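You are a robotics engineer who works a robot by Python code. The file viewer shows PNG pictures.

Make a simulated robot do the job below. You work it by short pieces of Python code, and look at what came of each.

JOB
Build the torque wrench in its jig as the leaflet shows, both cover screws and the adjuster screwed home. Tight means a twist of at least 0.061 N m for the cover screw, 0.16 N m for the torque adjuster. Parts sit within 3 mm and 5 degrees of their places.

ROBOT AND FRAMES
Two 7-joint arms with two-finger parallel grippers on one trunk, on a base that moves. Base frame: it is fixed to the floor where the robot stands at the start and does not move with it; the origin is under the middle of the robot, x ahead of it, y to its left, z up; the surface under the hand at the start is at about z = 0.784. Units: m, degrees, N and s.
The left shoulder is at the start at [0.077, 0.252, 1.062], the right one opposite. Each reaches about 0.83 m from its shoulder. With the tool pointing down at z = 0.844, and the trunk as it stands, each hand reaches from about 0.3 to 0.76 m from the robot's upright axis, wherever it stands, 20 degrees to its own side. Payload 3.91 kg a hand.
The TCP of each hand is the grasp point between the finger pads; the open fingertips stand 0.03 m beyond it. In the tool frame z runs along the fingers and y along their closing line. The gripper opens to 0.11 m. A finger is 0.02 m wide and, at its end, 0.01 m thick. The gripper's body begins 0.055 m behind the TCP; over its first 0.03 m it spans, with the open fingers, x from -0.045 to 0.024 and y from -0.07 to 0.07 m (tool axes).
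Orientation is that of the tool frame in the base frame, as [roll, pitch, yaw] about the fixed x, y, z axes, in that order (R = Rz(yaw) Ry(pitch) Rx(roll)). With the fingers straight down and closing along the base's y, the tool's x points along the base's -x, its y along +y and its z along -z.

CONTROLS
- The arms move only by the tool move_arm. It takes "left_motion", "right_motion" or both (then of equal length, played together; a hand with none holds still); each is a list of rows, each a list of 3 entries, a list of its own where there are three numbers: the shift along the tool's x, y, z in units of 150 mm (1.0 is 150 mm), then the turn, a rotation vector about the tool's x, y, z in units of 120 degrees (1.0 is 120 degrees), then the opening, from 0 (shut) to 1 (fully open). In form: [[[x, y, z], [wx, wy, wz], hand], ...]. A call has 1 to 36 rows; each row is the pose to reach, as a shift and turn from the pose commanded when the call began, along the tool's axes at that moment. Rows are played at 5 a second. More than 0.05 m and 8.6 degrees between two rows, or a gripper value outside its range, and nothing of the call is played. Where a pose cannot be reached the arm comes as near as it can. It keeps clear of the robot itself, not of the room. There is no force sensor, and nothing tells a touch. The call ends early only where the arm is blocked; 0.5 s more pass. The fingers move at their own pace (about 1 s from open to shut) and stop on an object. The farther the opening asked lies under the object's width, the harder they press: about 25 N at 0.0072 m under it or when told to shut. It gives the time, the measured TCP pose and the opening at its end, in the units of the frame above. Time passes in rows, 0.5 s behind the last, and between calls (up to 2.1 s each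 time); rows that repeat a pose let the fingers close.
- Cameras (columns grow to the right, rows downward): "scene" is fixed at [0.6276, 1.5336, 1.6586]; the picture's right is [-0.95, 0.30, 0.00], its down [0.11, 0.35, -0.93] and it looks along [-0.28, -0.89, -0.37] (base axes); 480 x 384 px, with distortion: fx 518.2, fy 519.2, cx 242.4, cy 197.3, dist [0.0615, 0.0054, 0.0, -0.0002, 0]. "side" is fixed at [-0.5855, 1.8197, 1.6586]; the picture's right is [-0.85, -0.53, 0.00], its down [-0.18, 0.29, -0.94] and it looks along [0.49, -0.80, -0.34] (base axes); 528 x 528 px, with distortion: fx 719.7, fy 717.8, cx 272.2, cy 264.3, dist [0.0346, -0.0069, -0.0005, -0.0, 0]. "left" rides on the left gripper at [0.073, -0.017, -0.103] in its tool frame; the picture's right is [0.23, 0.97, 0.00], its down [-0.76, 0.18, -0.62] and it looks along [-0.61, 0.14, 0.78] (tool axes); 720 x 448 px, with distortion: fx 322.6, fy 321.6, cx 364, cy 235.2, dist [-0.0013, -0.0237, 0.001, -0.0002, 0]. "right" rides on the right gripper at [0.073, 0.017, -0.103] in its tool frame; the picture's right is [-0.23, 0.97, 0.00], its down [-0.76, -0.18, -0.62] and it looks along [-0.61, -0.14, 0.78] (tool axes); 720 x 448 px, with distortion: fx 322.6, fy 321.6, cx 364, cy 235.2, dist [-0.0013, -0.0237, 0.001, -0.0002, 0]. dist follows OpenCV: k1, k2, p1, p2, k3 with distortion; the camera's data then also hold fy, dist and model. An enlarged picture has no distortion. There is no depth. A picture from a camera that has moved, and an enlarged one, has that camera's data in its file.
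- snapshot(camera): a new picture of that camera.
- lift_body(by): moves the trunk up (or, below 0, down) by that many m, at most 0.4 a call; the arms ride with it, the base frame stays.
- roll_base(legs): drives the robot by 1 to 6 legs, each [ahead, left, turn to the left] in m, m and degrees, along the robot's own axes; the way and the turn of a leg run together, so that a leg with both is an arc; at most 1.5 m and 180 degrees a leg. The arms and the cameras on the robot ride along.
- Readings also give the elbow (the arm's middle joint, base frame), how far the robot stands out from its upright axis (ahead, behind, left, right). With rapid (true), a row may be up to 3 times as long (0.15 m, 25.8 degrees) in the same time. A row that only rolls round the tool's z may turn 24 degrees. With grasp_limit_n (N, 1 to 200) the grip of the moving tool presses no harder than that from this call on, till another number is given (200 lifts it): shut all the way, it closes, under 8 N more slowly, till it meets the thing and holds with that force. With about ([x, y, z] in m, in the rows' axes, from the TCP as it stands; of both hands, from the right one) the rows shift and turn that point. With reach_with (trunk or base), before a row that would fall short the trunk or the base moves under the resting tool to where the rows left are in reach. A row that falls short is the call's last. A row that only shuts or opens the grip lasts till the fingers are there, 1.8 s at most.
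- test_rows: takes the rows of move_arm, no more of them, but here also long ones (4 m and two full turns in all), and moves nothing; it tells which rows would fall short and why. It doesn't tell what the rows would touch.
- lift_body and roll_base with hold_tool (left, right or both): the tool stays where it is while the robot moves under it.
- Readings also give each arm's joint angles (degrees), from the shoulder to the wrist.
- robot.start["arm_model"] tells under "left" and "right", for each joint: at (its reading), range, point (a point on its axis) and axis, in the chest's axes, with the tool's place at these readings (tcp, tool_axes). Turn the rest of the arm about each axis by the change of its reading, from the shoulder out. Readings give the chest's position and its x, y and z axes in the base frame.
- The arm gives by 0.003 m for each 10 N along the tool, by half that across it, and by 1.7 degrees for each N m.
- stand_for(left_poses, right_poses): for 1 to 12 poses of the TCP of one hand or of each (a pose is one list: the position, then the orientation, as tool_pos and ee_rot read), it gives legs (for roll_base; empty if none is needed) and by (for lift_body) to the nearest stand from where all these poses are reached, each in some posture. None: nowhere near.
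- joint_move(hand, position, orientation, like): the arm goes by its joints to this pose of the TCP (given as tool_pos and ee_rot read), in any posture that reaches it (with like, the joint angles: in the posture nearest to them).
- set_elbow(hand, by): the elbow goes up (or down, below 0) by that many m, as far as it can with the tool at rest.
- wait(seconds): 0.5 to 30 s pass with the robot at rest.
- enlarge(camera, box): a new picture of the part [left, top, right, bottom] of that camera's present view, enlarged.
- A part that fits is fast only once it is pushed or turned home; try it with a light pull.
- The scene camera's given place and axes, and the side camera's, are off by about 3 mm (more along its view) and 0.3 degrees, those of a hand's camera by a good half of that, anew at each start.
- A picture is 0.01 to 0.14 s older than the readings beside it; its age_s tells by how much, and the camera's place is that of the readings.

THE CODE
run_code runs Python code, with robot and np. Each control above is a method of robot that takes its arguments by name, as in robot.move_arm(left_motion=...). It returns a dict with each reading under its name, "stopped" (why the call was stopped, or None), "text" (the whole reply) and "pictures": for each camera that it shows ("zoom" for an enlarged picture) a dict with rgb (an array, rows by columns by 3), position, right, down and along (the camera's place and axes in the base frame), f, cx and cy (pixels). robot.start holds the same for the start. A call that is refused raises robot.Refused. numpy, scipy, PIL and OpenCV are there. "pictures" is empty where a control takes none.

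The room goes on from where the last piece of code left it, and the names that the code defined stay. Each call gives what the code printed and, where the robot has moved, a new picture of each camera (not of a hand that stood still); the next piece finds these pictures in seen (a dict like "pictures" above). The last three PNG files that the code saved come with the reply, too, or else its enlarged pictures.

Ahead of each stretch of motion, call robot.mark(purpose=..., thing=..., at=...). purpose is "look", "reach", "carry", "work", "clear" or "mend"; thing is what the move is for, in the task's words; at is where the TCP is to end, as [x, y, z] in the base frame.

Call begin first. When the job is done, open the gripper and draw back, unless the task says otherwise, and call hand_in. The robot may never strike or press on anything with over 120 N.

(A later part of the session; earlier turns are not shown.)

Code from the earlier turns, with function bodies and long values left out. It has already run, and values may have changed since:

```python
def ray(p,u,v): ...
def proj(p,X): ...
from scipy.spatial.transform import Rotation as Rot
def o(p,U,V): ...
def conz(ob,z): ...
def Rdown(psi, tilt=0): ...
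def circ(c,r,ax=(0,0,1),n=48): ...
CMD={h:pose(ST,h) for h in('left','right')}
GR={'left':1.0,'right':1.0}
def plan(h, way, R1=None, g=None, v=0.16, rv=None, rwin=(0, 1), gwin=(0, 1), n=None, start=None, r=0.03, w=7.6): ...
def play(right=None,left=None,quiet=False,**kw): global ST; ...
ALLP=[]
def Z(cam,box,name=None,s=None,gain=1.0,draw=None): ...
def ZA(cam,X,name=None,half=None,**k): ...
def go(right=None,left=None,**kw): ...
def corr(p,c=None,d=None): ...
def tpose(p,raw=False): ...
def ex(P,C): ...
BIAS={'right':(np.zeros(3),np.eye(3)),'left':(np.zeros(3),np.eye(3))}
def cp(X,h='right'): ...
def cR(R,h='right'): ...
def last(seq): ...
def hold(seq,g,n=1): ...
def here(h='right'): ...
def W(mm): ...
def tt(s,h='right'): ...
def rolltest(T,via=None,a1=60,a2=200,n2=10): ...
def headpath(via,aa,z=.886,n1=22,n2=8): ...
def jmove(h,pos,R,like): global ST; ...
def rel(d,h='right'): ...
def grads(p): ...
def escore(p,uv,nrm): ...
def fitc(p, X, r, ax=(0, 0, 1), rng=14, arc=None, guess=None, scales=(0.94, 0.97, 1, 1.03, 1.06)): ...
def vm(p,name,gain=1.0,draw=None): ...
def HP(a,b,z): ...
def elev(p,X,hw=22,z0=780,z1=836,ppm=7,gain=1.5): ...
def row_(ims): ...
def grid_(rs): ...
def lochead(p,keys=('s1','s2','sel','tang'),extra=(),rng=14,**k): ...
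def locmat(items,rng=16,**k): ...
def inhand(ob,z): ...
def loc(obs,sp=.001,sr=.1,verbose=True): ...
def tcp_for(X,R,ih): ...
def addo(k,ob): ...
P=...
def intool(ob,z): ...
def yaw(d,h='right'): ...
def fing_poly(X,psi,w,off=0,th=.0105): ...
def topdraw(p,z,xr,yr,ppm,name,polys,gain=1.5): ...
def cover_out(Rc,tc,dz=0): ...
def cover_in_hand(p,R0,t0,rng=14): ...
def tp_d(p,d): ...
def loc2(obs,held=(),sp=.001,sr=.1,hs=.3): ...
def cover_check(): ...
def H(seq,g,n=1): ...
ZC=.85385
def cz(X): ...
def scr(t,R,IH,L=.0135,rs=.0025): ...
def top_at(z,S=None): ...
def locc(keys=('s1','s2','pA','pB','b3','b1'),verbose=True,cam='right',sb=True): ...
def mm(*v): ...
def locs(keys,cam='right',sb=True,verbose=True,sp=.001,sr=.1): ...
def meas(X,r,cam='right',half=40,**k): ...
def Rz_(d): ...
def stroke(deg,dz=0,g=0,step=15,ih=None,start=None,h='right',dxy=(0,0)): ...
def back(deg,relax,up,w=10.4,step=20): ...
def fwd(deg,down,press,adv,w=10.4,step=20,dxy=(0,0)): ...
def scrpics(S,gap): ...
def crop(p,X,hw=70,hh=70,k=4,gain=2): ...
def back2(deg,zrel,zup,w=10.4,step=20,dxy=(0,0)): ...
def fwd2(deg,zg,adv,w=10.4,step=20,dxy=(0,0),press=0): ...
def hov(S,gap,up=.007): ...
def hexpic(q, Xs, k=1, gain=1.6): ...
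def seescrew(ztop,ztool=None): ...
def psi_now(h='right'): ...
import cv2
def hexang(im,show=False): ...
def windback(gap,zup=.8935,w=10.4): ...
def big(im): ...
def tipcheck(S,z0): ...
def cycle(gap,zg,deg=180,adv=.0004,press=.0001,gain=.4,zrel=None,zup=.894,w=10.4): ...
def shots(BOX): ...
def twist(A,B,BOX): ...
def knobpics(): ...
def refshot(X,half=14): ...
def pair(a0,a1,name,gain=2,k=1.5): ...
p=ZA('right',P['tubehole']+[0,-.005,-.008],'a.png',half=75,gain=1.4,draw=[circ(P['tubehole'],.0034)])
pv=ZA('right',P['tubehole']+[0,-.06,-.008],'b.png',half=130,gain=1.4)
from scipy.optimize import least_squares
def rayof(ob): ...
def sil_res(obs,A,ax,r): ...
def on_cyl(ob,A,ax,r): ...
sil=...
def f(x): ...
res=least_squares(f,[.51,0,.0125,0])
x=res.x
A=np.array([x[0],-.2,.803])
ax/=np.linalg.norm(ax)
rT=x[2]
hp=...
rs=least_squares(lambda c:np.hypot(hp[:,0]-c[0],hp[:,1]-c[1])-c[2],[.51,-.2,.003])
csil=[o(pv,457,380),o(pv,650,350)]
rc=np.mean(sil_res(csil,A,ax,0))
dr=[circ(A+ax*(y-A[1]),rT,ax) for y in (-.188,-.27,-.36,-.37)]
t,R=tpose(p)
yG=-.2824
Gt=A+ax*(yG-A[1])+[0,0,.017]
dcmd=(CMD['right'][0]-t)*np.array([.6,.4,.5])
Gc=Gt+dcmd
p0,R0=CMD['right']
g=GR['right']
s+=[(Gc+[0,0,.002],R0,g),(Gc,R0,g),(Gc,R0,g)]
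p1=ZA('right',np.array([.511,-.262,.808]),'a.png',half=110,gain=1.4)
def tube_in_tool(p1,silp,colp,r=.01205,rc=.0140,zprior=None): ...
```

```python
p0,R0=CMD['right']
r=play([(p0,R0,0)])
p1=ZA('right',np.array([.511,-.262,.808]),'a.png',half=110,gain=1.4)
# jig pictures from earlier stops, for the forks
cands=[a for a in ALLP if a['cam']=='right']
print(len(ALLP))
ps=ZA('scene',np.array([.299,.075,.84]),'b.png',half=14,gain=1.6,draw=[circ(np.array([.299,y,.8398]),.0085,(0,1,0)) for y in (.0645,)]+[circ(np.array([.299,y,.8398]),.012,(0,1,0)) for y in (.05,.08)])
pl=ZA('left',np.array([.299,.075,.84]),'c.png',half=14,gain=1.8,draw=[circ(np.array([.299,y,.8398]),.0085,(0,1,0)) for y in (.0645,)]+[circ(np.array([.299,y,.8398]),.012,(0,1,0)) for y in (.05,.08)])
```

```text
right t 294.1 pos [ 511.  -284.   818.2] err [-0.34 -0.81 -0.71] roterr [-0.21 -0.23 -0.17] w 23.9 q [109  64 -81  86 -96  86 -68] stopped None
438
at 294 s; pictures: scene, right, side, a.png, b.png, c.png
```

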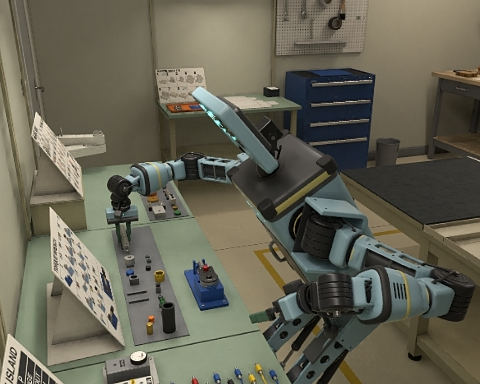

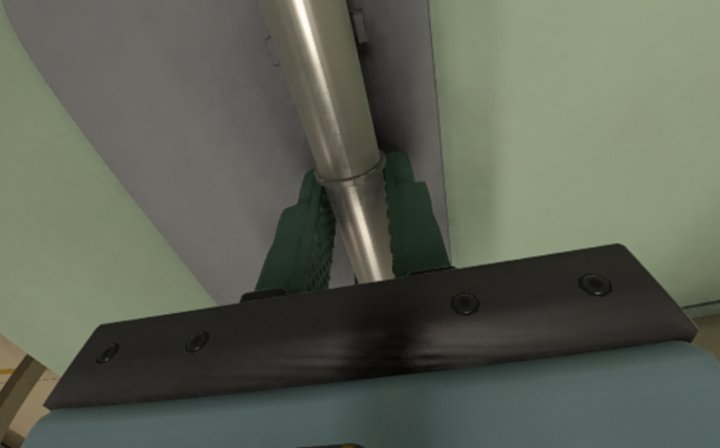

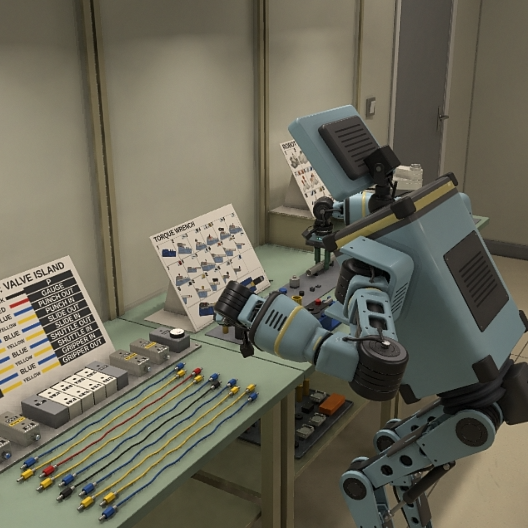

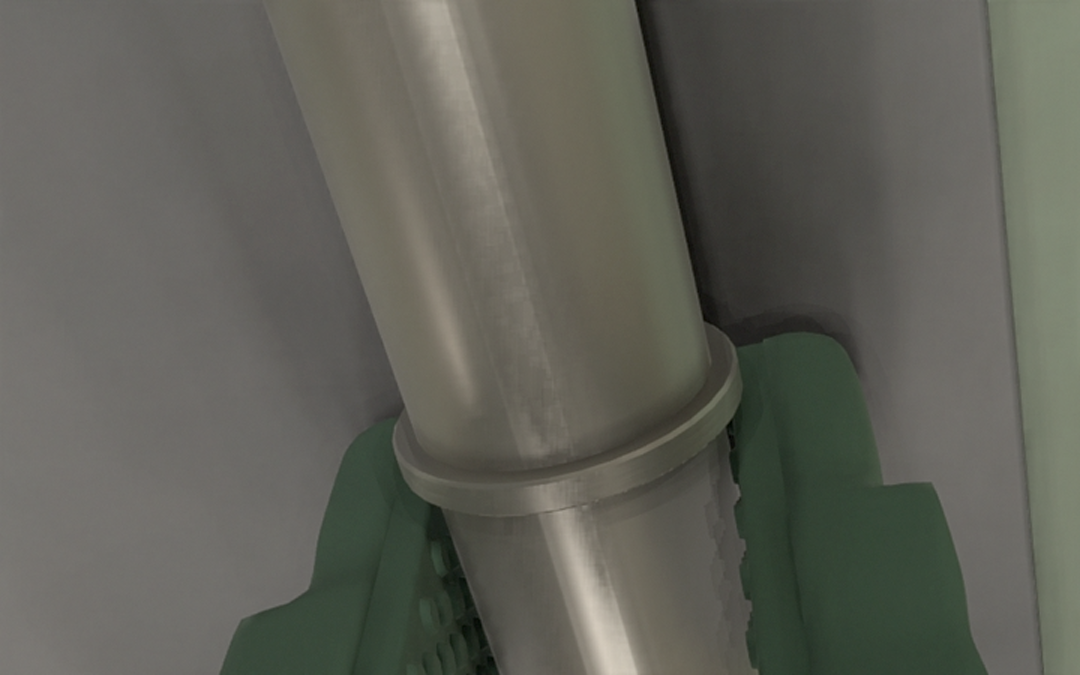

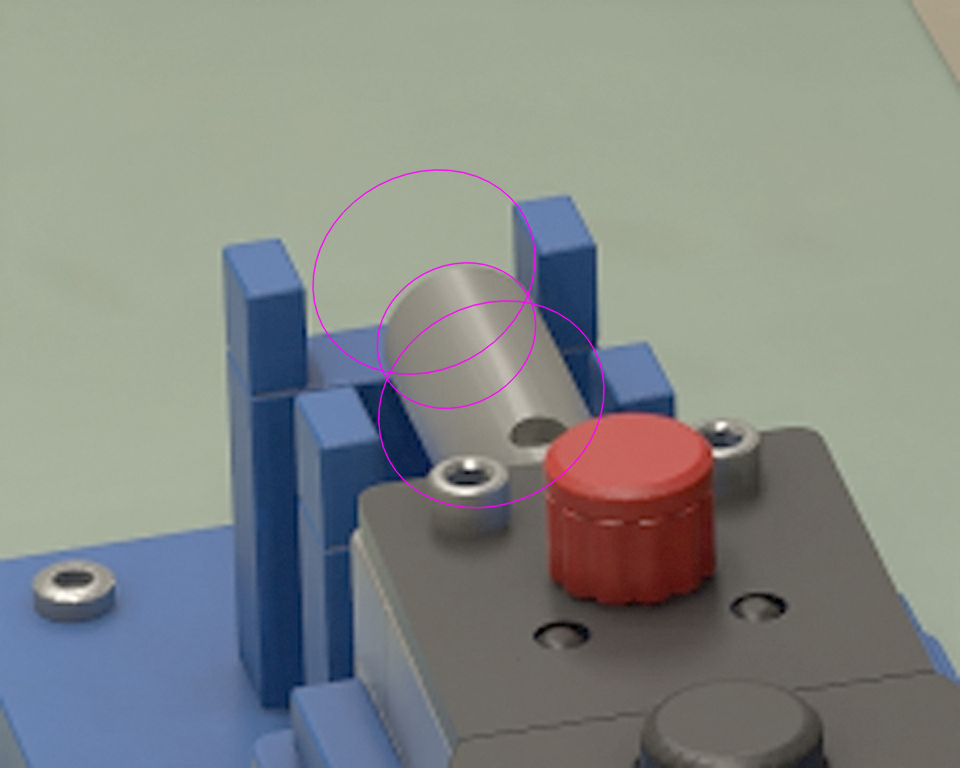

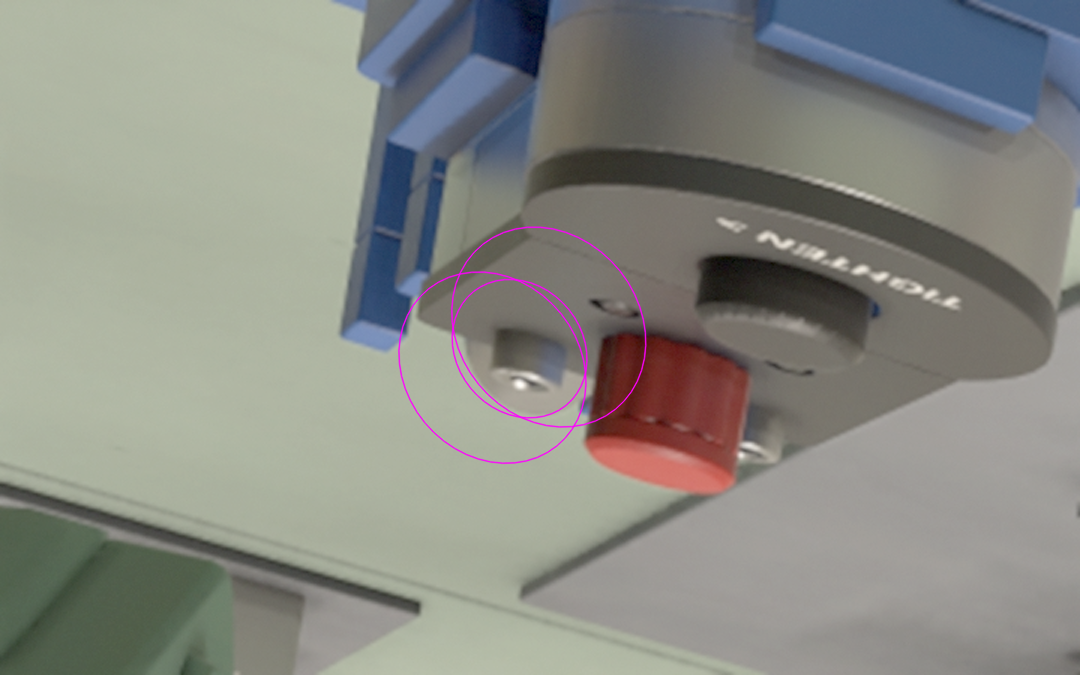

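```python
for nm,u in {'floor front L':(305,389),'floor back L':(308,337),'floor back R':(385,325),'prongL front-out':(252,396),'prongR front-out':(596,347)}.items(): print(nm,np.round(conz(o(ps,*u),.8277)*1000,1))
for nm,u in {'L1':(224,247),'L2':(280,240),'L3':(303,288),'L4':(250,297),'R1':(513,203),'R2':(570,197),'R3':(596,245),'R4':(540,252)}.items(): print(nm,np.round(conz(o(ps,*u),.841)*1000,1))
for nm,u in {'n1':(298,395),'n2':(353,388),'n3':(378,441),'n4':(322,449),'nR2':(645,343),'nR3':(673,393)}.items(): print(nm,np.round(conz(o(ps,*u),.841)*1000,1))
print('bolt',conz(o(ps,73,580),.7929)*1000,P['j_b3']*1000)
xt=tube_in_tool(p1,[(268,3),(330,185),(403,410),(445,515),(497,672),(637,3),(669,160),(705,320),(729,430)],[(447,510),(500,515),(580,504),(680,464)])
```

```text
floor front L [312.1  49.5 827.7]
floor back L [309.2  38.5 827.7]
floor back R [300.8  38.4 827.7]
prongL front-out [317.7  49.2 827.7]
prongR front-out [280.6  49.9 827.7]
L1 [318.3  40.5 841. ]
L2 [312.3  40.8 841. ]
L3 [312.4  51.8 841. ]
L4 [318.1  52.  841. ]
R1 [286.9  40.2 841. ]
R2 [280.8  40.7 841. ]
R3 [280.8  51.9 841. ]
R4 [286.8  51.7 841. ]
n1 [318.1  74.2 841. ]
n2 [312.3  74.5 841. ]
n3 [312.5  86.2 841. ]
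n4 [318.3  86.1 841. ]
nR2 [281.1  74.3 841. ]
nR3 [280.9  85.6 841. ]
bolt [332.1114  21.1142 792.9   ] [332.1345  20.6212 792.8806]
y,z mm [-0.11 14.88] yaw,pitch [0.3  0.06] rms 0.13
collar rear x [np.float64(13.7), np.float64(13.8), np.float64(13.8), np.float64(13.8)]
at 294 s; pictures: none, as the robot has not moved
```

```python
IH=np.array([.0967,.0003,.0152])   # pivot end of the tube in the tool frame
Rt=Rot.from_euler('y',2,degrees=True).as_matrix()@Rdown(90)@Rz_(-.25)
BIAS['right']=(mm(-.7,-.6,0),BIAS['right'][1]); print(Rot.from_matrix(BIAS['right'][1]).as_rotvec()*57.3)
E1=np.array([.2989,.0565,.8398+.008])
T1=tcp_for(E1,Rt,IH); print(T1*1000)
robot.mark(purpose='carry',thing='handle tube',at=[float(v) for v in tcp_for([.2989,.1167,.8398],Rt,IH)])
p0,R0=CMD['right']
s=[(p0+[0,0,dz],R0,0) for dz in (.004,.014)]
s+=plan('right',[p0+[0,0,.04],p0+[-.03,.03,.075],cp(T1+[.04,-.04,.036]),cp(T1+[0,0,.022]),cp(T1+[0,0,.006])],cR(Rt),v=.16,start=s[-1],rwin=(.2,.8))
s+=[(cp(T1+[0,0,.002]),cR(Rt),0),(cp(T1),cR(Rt),0)]
r=go(s)
def tubedraw(t,R):
    E=t+R@IH; a=R[:,0]
    return E,[circ(E,.012,a),circ(E,.0088,a),circ(E-a*.0806,.014,a),circ(E-a*.19,.012,a),circ(E-a*.0148-R[:,2]*.012,.0031,R[:,2])]
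p=locs(('b3','b4'),sb=False)
t,R=tpose(p); E,dr=tubedraw(t,R); print('end',E*1000,'axis',np.degrees(R[:,0]))
ps=ZA('scene',np.array([.299,.04,.845]),'b.png',half=14,gain=1.6,draw=dr)
pl=ZA('left',np.array([.299,.04,.845]),'c.png',half=14,gain=1.8,draw=dr)
p1=ZA('right',E-[0,.03,0],'a.png',half=110,gain=1.6,draw=dr)
```

```text
[ 0.0905  0.2733 -0.2673]
[299.5523 -40.2004 862.9865]
right t 298.0 pos [300.  -40.4 862.8] err [-0.25 -0.8  -0.19] roterr [ 0.18 -0.03 -0.22] w 23.9 q [111  57 -81 143 -92  95  -5] stopped None
raw {'b3': [0.7, -0.23], 'b4': [0.73, 0.03]}
loc [-0.48  0.11  0.07] [0.002 0.012 0.195] res px [-0.1 -0.4  0.1  0.4]
fit {'b3': [0.0, -0.02], 'b4': [0.0, 0.02]}
end [299.2342  56.9374 848.0017] axis [-0.5474 57.2931  0.0776]
at 298 s; pictures: scene, right, side, b.png, c.png, a.png
```

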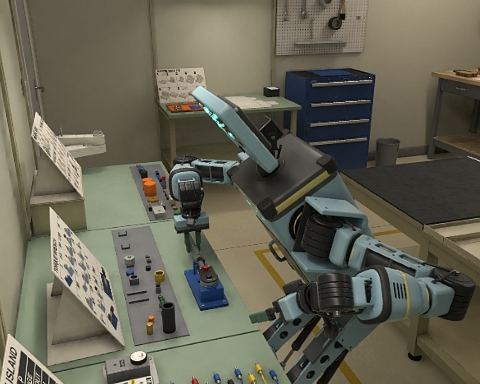

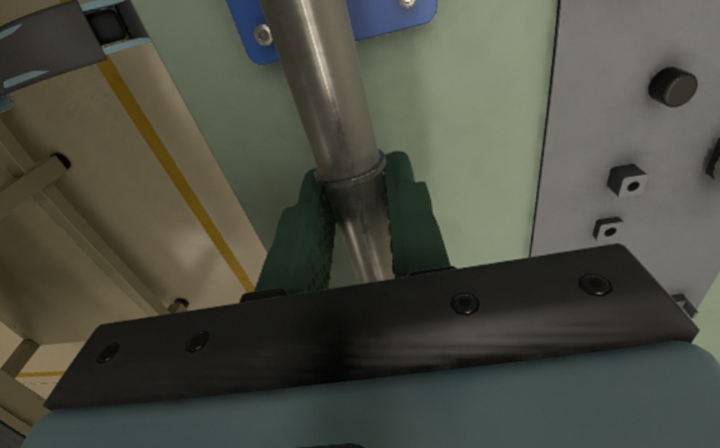

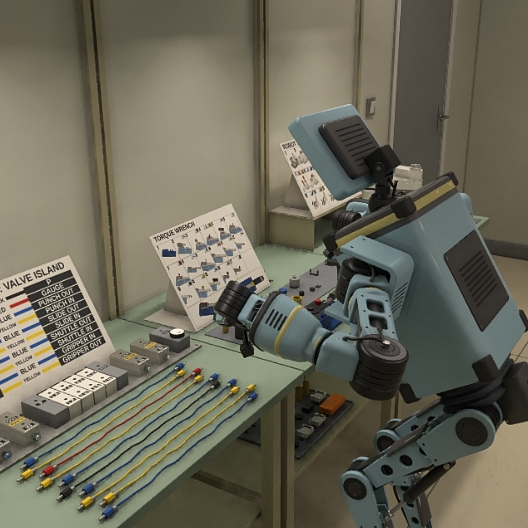

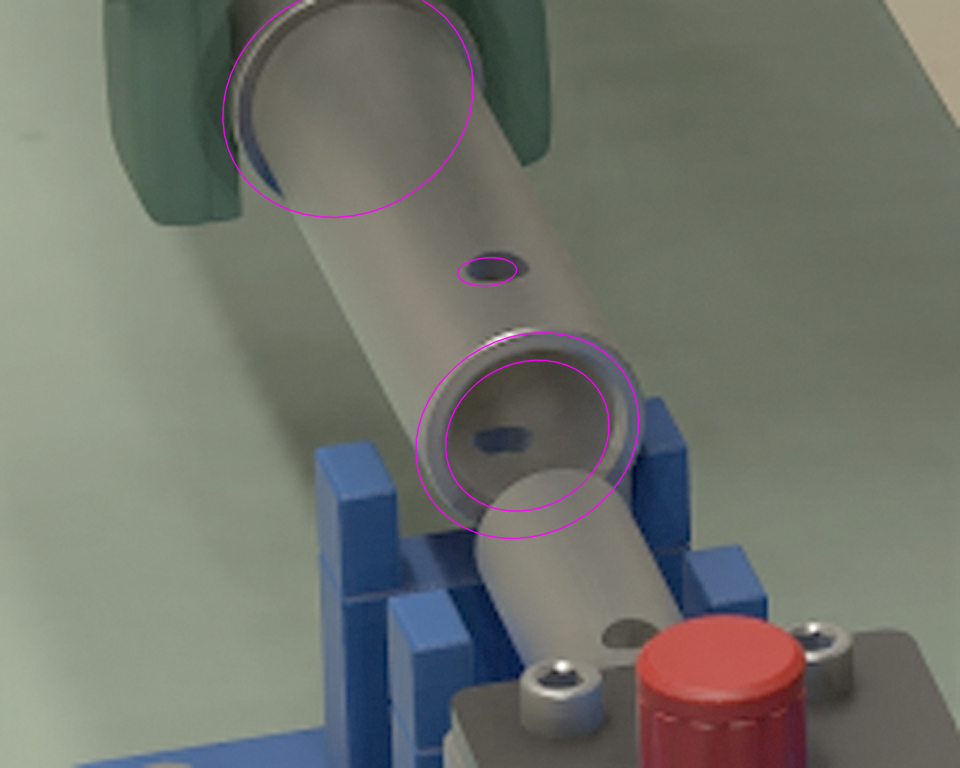

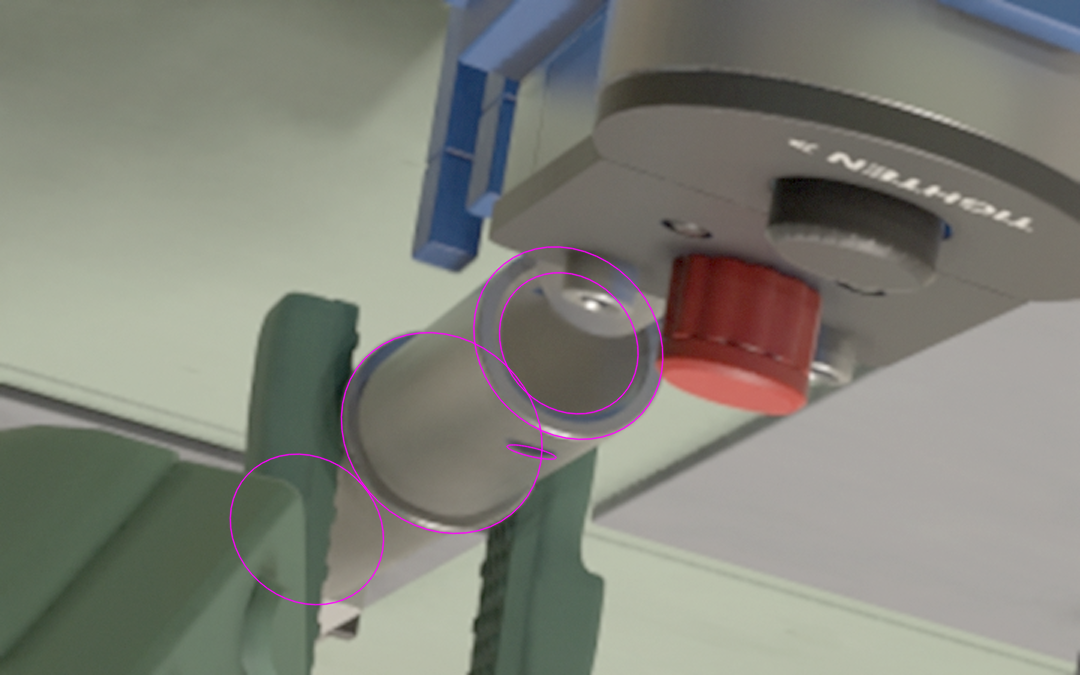

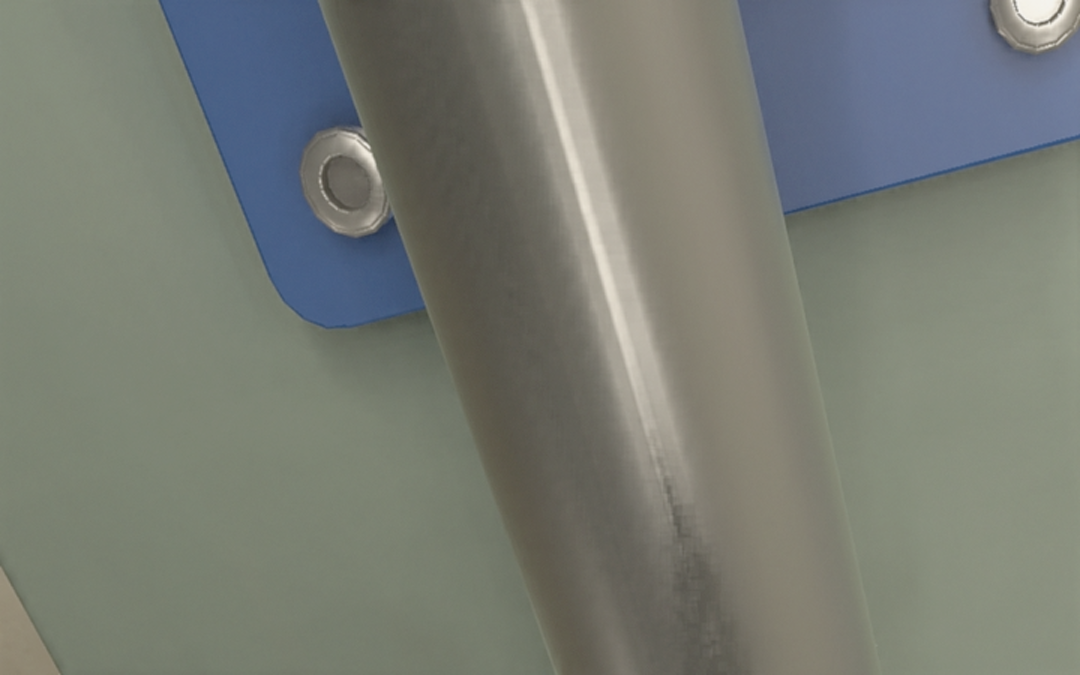

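```python
p0,R0=CMD['right']
R1=Rot.from_euler('y',.5,degrees=True).as_matrix()@R0
e0=p0+R0@IH
def at(d): return (e0+d-R1@IH,R1,0)
s=[at(mm(-.1,0,-3)),at(mm(-.2,.5,-6.5)),at(mm(-.2,2,-8.2)),at(mm(-.2,5,-8.2)),at(mm(-.2,9,-8.2)),at(mm(-.2,13.5,-8.2))]
r=play(s)
p=locs(('b3','b4'),sb=False)
t,R=tpose(p); E,dr=tubedraw(t,R); print('end',E*1000,'axis',np.degrees(R[:,0]))
ps=ZA('scene',np.array([.299,.05,.84]),'b.png',half=14,gain=1.6,draw=dr)
```

```text
right t 299.6 pos [300.1 -26.2 854.8] err [-0.09 -0.1   0.02] roterr [-0.22 -0.03 -0.22] w 23.9 q [111  53 -83 142 -93  94  -2] stopped None
raw {'b3': [-0.73, -0.01], 'b4': [-0.82, -0.04]}
loc [ 0.72 -0.   -0.21] [-0.002 -0.01  -0.017] res px [ 0.   0.   0.  -0.1]
fit {'b3': [-0.0, 0.0], 'b4': [-0.0, -0.0]}
end [298.7744  70.3905 839.1223] axis [-0.3137 57.2942 -0.2863]
at 300 s; pictures: scene, right, side, b.png
```

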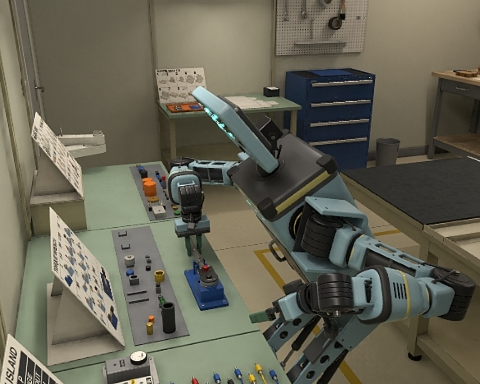

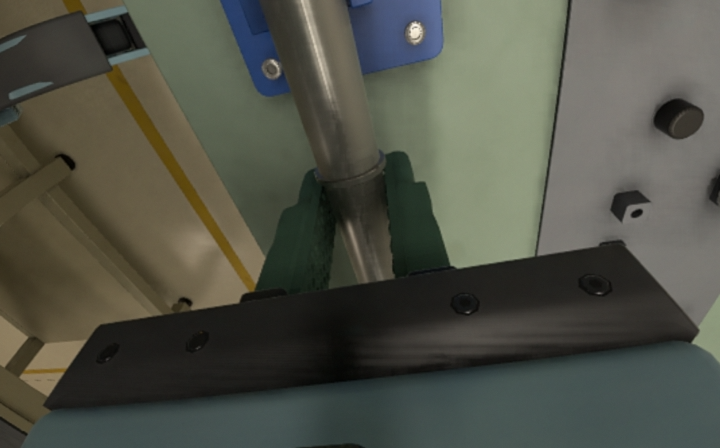

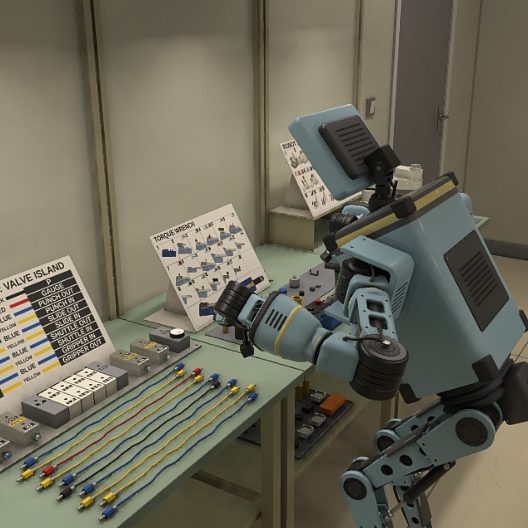

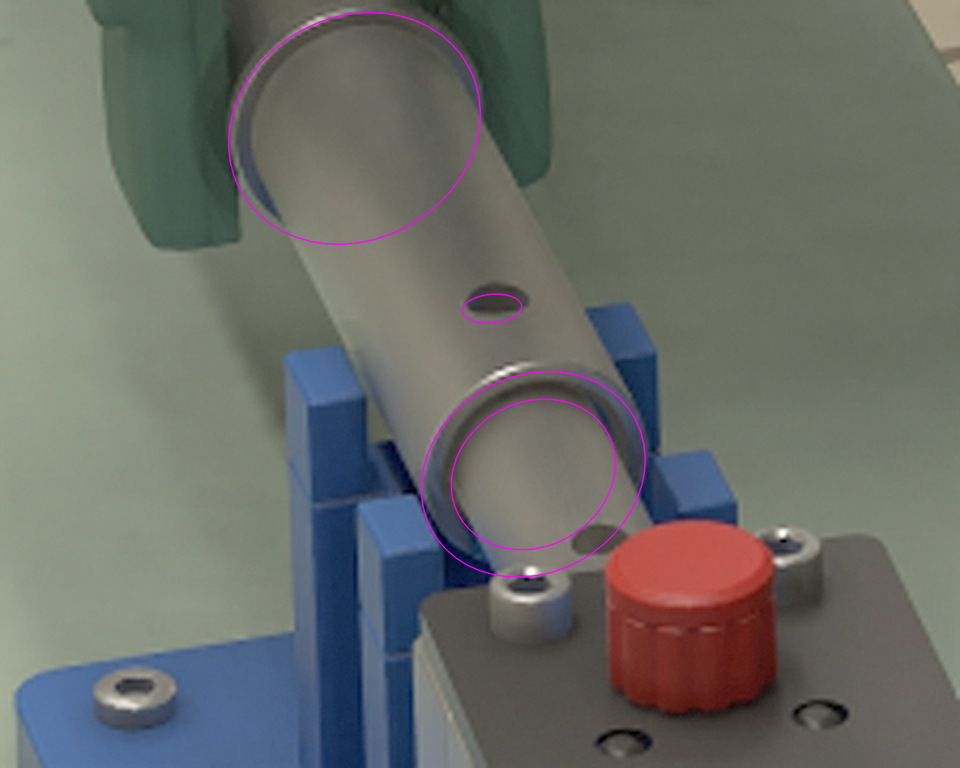

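```python
hT=conz(o(ps,497,299),.8398+.0118); hG=conz(o(ps,601,540),.8398+.0078); print(hT*1000,hG*1000,(hG-hT)*1000)
p0,R0=CMD['right']
D=.0445
s=[(p0+[0,D*f,0],R0,0) for f in (.08,.22,.4,.58,.76,.9,.97,1)]
r=play(s)
p=locs(('b3','b4','pin','puck'),sb=False)
t,R=tpose(p); E,dr=tubedraw(t,R); print('end',E*1000,'axis',np.degrees(R[:,0]))
ps=ZA('scene',np.array([.299,.10,.85]),'b.png',half=8,gain=1.6,draw=[circ(np.array([hG[0],hG[1],.8516]),.0033)])
p1=Z('right',[230,0,390,100],'a.png',gain=1.8)
```

```text
[298.4852  54.6178 851.6   ] [298.8235 101.1546 847.6   ] [ 0.3383 46.5368 -4.    ]
right t 301.5 pos [300.9  18.4 856.5] err [0.71 0.   1.72] roterr [-0.22 -0.03 -0.22] w 23.9 q [111  43 -83 139 -94  96   5] stopped None
raw {'b3': [0.72, -0.4], 'b4': [-1.1, -0.4], 'pin': [-0.52, 0.33], 'puck': [1.04, -0.46]}
dropped [0.2661 0.0206 0.7929]
loc [-0.26 -0.3  -0.37] [ 0.484 -0.038 -0.177] res px [-8.9 -0.3  0.4  0.5  0.9 -1.3]
fit {'b3': [0.49, -0.12], 'b4': [-1.18, 0.11], 'pin': [-0.01, 0.01], 'puck': [-0.03, -0.1]}
end [299.8315 114.2791 839.7359] axis [-0.1887 57.2952  0.1774]
at 302 s; pictures: scene, right, side, b.png, a.png
```

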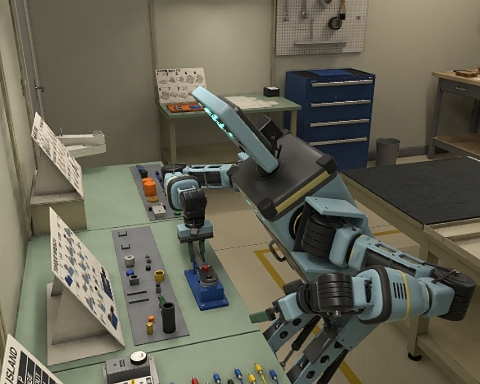

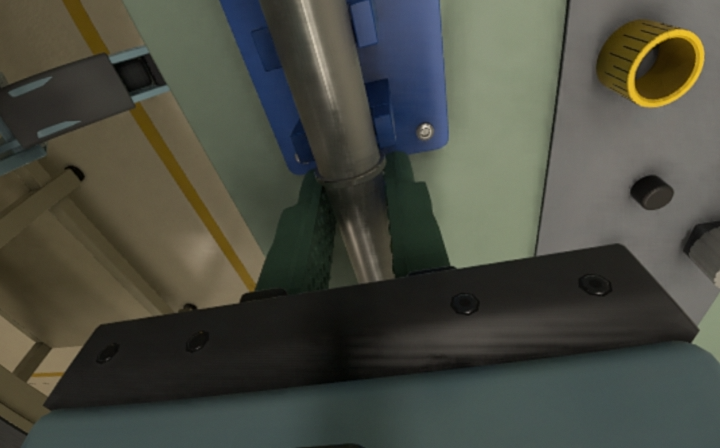

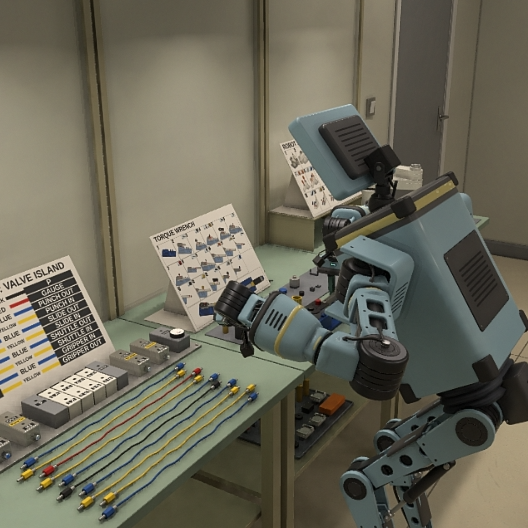

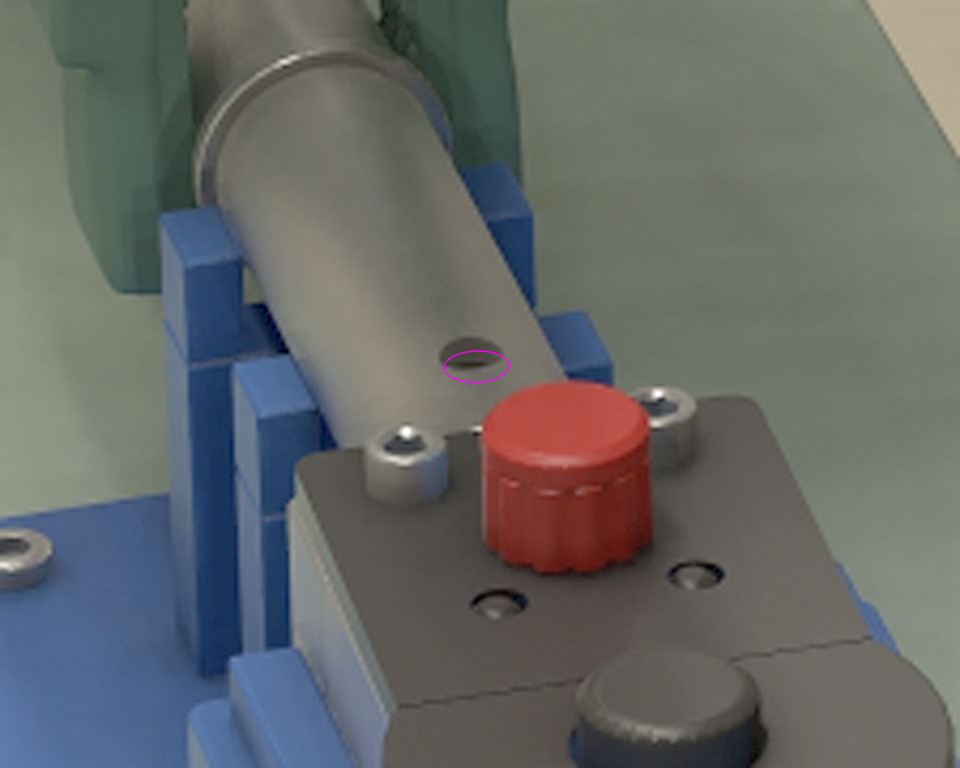

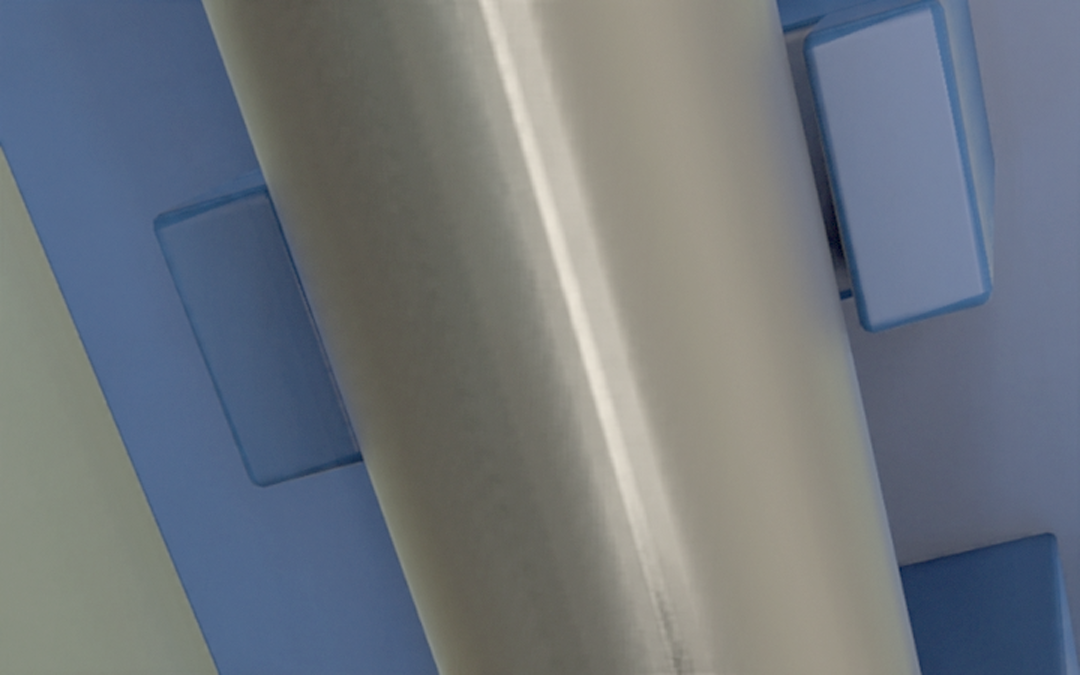

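```python
for nm,u in {'pA':(696,576),'pB':(499,604)}.items(): print(nm,conz(o(ps,*u),ZC)*1000)
print('tube hole',conz(o(ps,472,353),.8516)*1000)
robot.mark(purpose='work',thing='handle tube',at=[.3,.021,.855])
p0,R0=CMD['right']; yb=p0.copy()
s=[(p0+mm(-.2,d,-.2),R0,0) for d in (2,4,5.7,7,7)]
r=play(s)
ps=ZA('scene',np.array([.299,.10,.85]),'b.png',half=8,gain=1.6,draw=[circ(np.array([hG[0],hG[1],.8516]),.0033)])
p1=Z('right',[230,0,450,200],'a.png',gain=1.8)
```

```text
pA [289.0987 153.5307 853.85  ]
pB [309.1376 152.9952 853.85  ]
tube hole [298.5326  98.3465 851.6   ]
right t 302.6 pos [300.1  21.  854. ] err [ 0.11 -4.4  -0.58] roterr [-0.62 -0.13 -0.42] w 23.9 q [111  42 -83 139 -94  96   6] stopped None
at 303 s; pictures: scene, side, b.png, a.png
```

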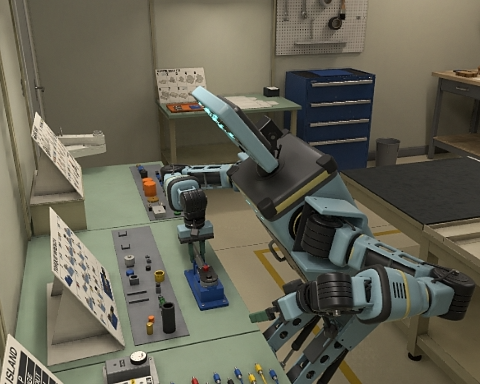

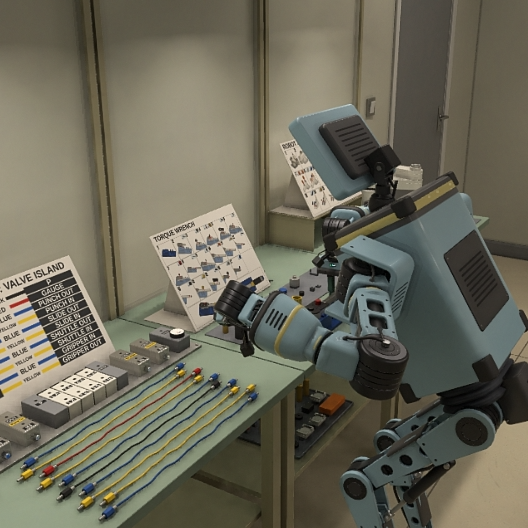

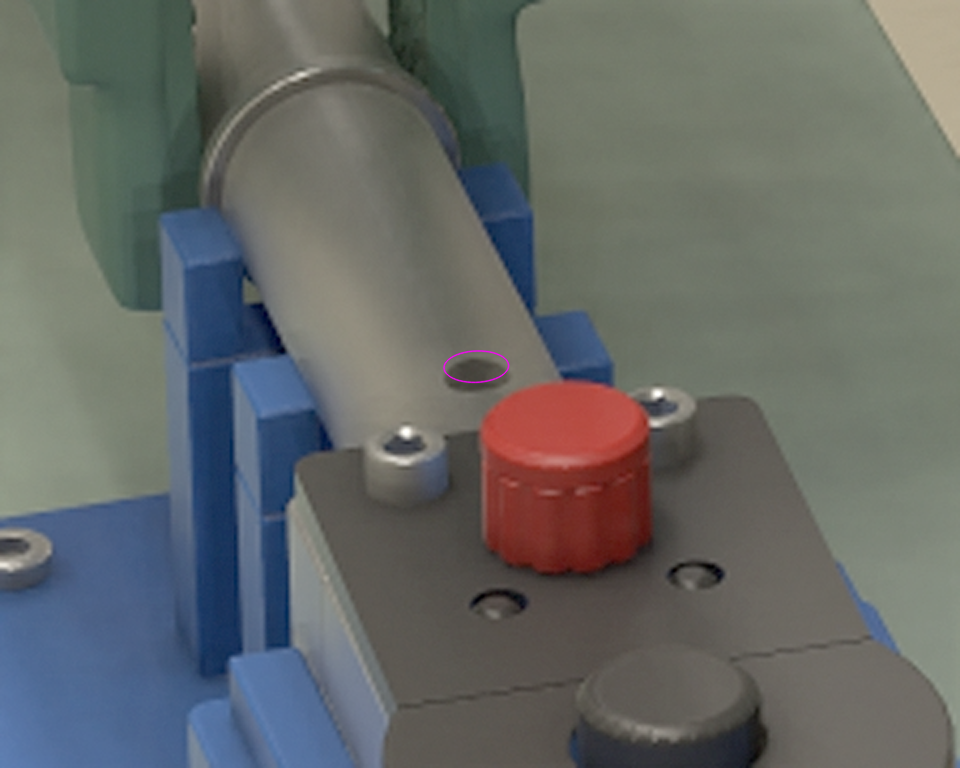

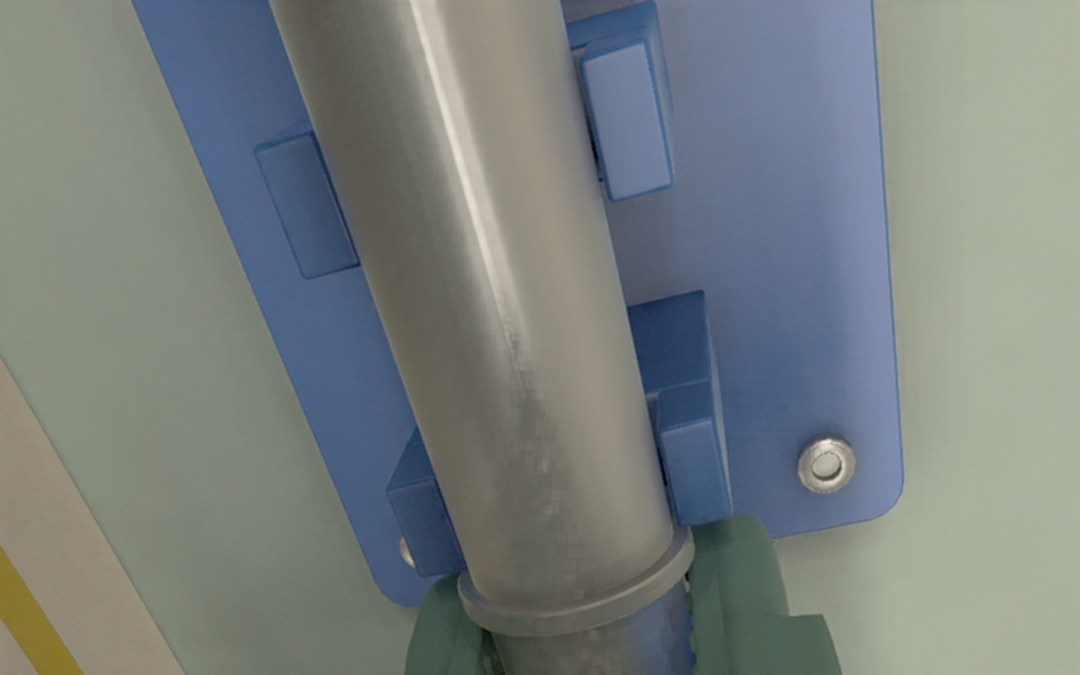

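```python
RX2=np.array([.299,.11,.85])
a0=refshot(RX2)
s=[(yb+mm(-.2,d,-.1),R0,0) for d in (4.5,2.5,.8,.8)]
r=play(s)
a1=refshot(RX2); pair(a0,a1,'a.png',gain=1.6)
def flow(a0,a1,pts):
    ga=a0['rgb'].astype(np.float32).mean(2); gb=a1['rgb'].astype(np.float32).mean(2)
    m=ga.max(); ga=(ga/m*255).astype(np.uint8); gb=np.clip(gb/m*255,0,255).astype(np.uint8)
    out={}
    for k,X in pts.items():
        uv=np.array(proj(corr(a0),np.array(X))).ravel().astype(np.float32)
        p1,st,er=cv2.calcOpticalFlowPyrLK(ga,gb,uv.reshape(1,1,2),None,winSize=(31,31),maxLevel=2)
        out[k]=np.round((p1.ravel()-uv),1).tolist()
    print(out)
flow(a0,a1,{'knob':[.299,.1427,.866],'s1':[.312,.128,.858],'hole':[.2988,.102,.8516],'prong':[.315,.044,.842]})
```

```text
right t 303.5 pos [299.6  19.1 854.3] err [-0.39 -0.1  -0.38] roterr [-0.12 -0.13 -0.02] w 23.9 q [111  43 -83 139 -94  96   5] stopped None
{'knob': [0.5, -0.20000000298023224], 's1': [0.6000000238418579, -0.10000000149011612], 'hole': [0.20000000298023224, -7.900000095367432], 'prong': [0.10000000149011612, -0.8999999761581421]}
at 304 s; pictures: scene, side, a.png
```

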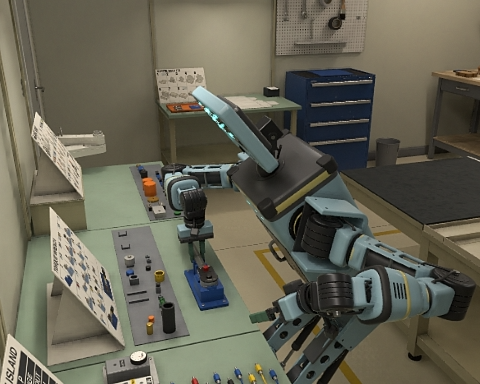

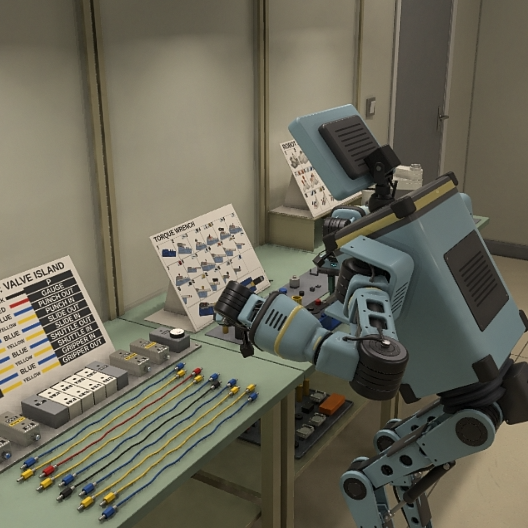

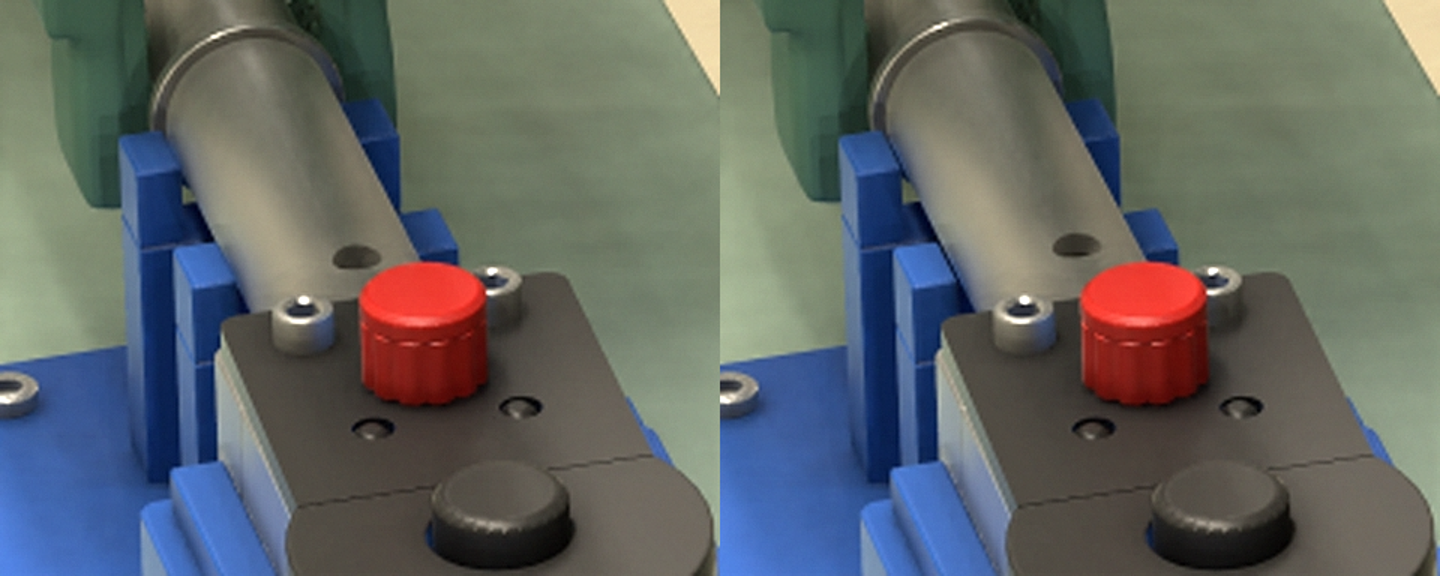

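```python
s=[(yb+mm(-.2,d,-.1),R0,0) for d in (3,6,9,11.5,12.5,12.5)]
r=play(s)
a0=refshot(RX2)
p1=ZA('right',np.array([.299,.042,.845]),'b.png',half=110,gain=1.6)
print(r['right_tool_pos'])
```

```text
right t 304.8 pos [300.   23.3 854.5] err [ 0.01 -7.6  -0.18] roterr [-1.02 -0.03 -0.22] w 23.8 q [113  41 -84 139 -93  96   7] stopped None
[0.3, 0.0233, 0.8545]
at 305 s; pictures: scene, right, side, b.png
```

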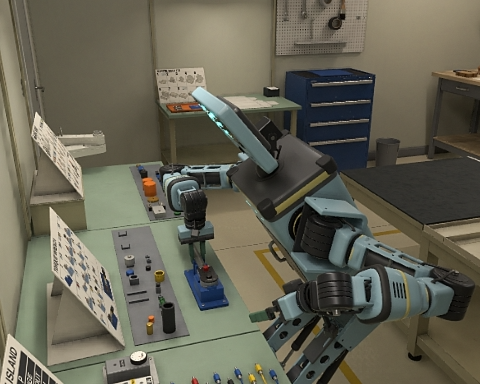

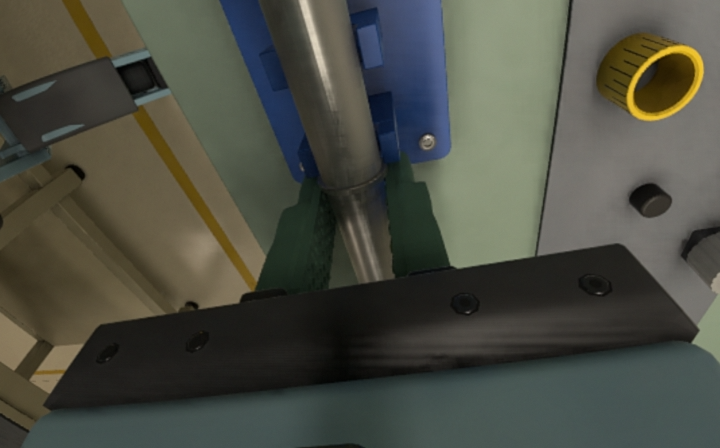

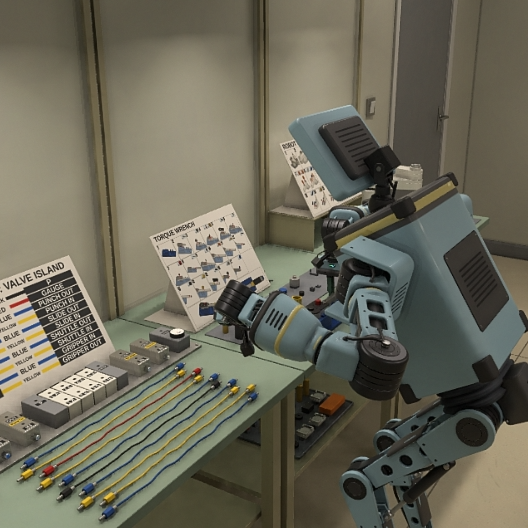

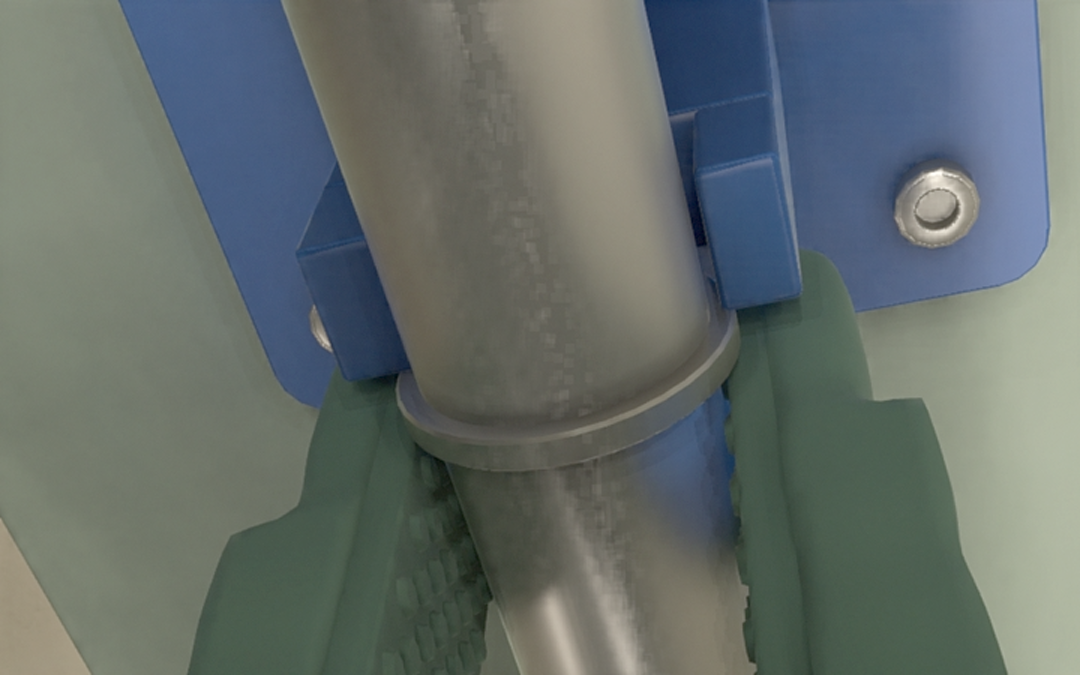

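```python
s=[(yb+mm(-.2,d,-.1),R0,0) for d in (9,6,3.8,3.8)]
r=play(s)
a1=refshot(RX2); pair(a0,a1,'a.png',gain=1.6)
flow(a0,a1,{'knob':[.299,.1427,.866],'s1':[.312,.128,.858],'hole':[.2988,.102,.8516],'prong':[.315,.044,.842]})
p1=ZA('right',np.array([.299,.042,.845]),'b.png',half=110,gain=1.6)
```

```text
right t 305.8 pos [300.6  21.8 854.9] err [ 0.61 -0.4   0.22] roterr [-0.02 -0.03  0.18] w 23.8 q [112  43 -84 139 -93  95   5] stopped None
{'knob': [0.20000000298023224, -0.10000000149011612], 's1': [0.30000001192092896, -0.0], 'hole': [-3.4000000953674316, -8.5], 'prong': [-4.300000190734863, -1.399999976158142]}
at 306 s; pictures: scene, side, a.png, b.png
```

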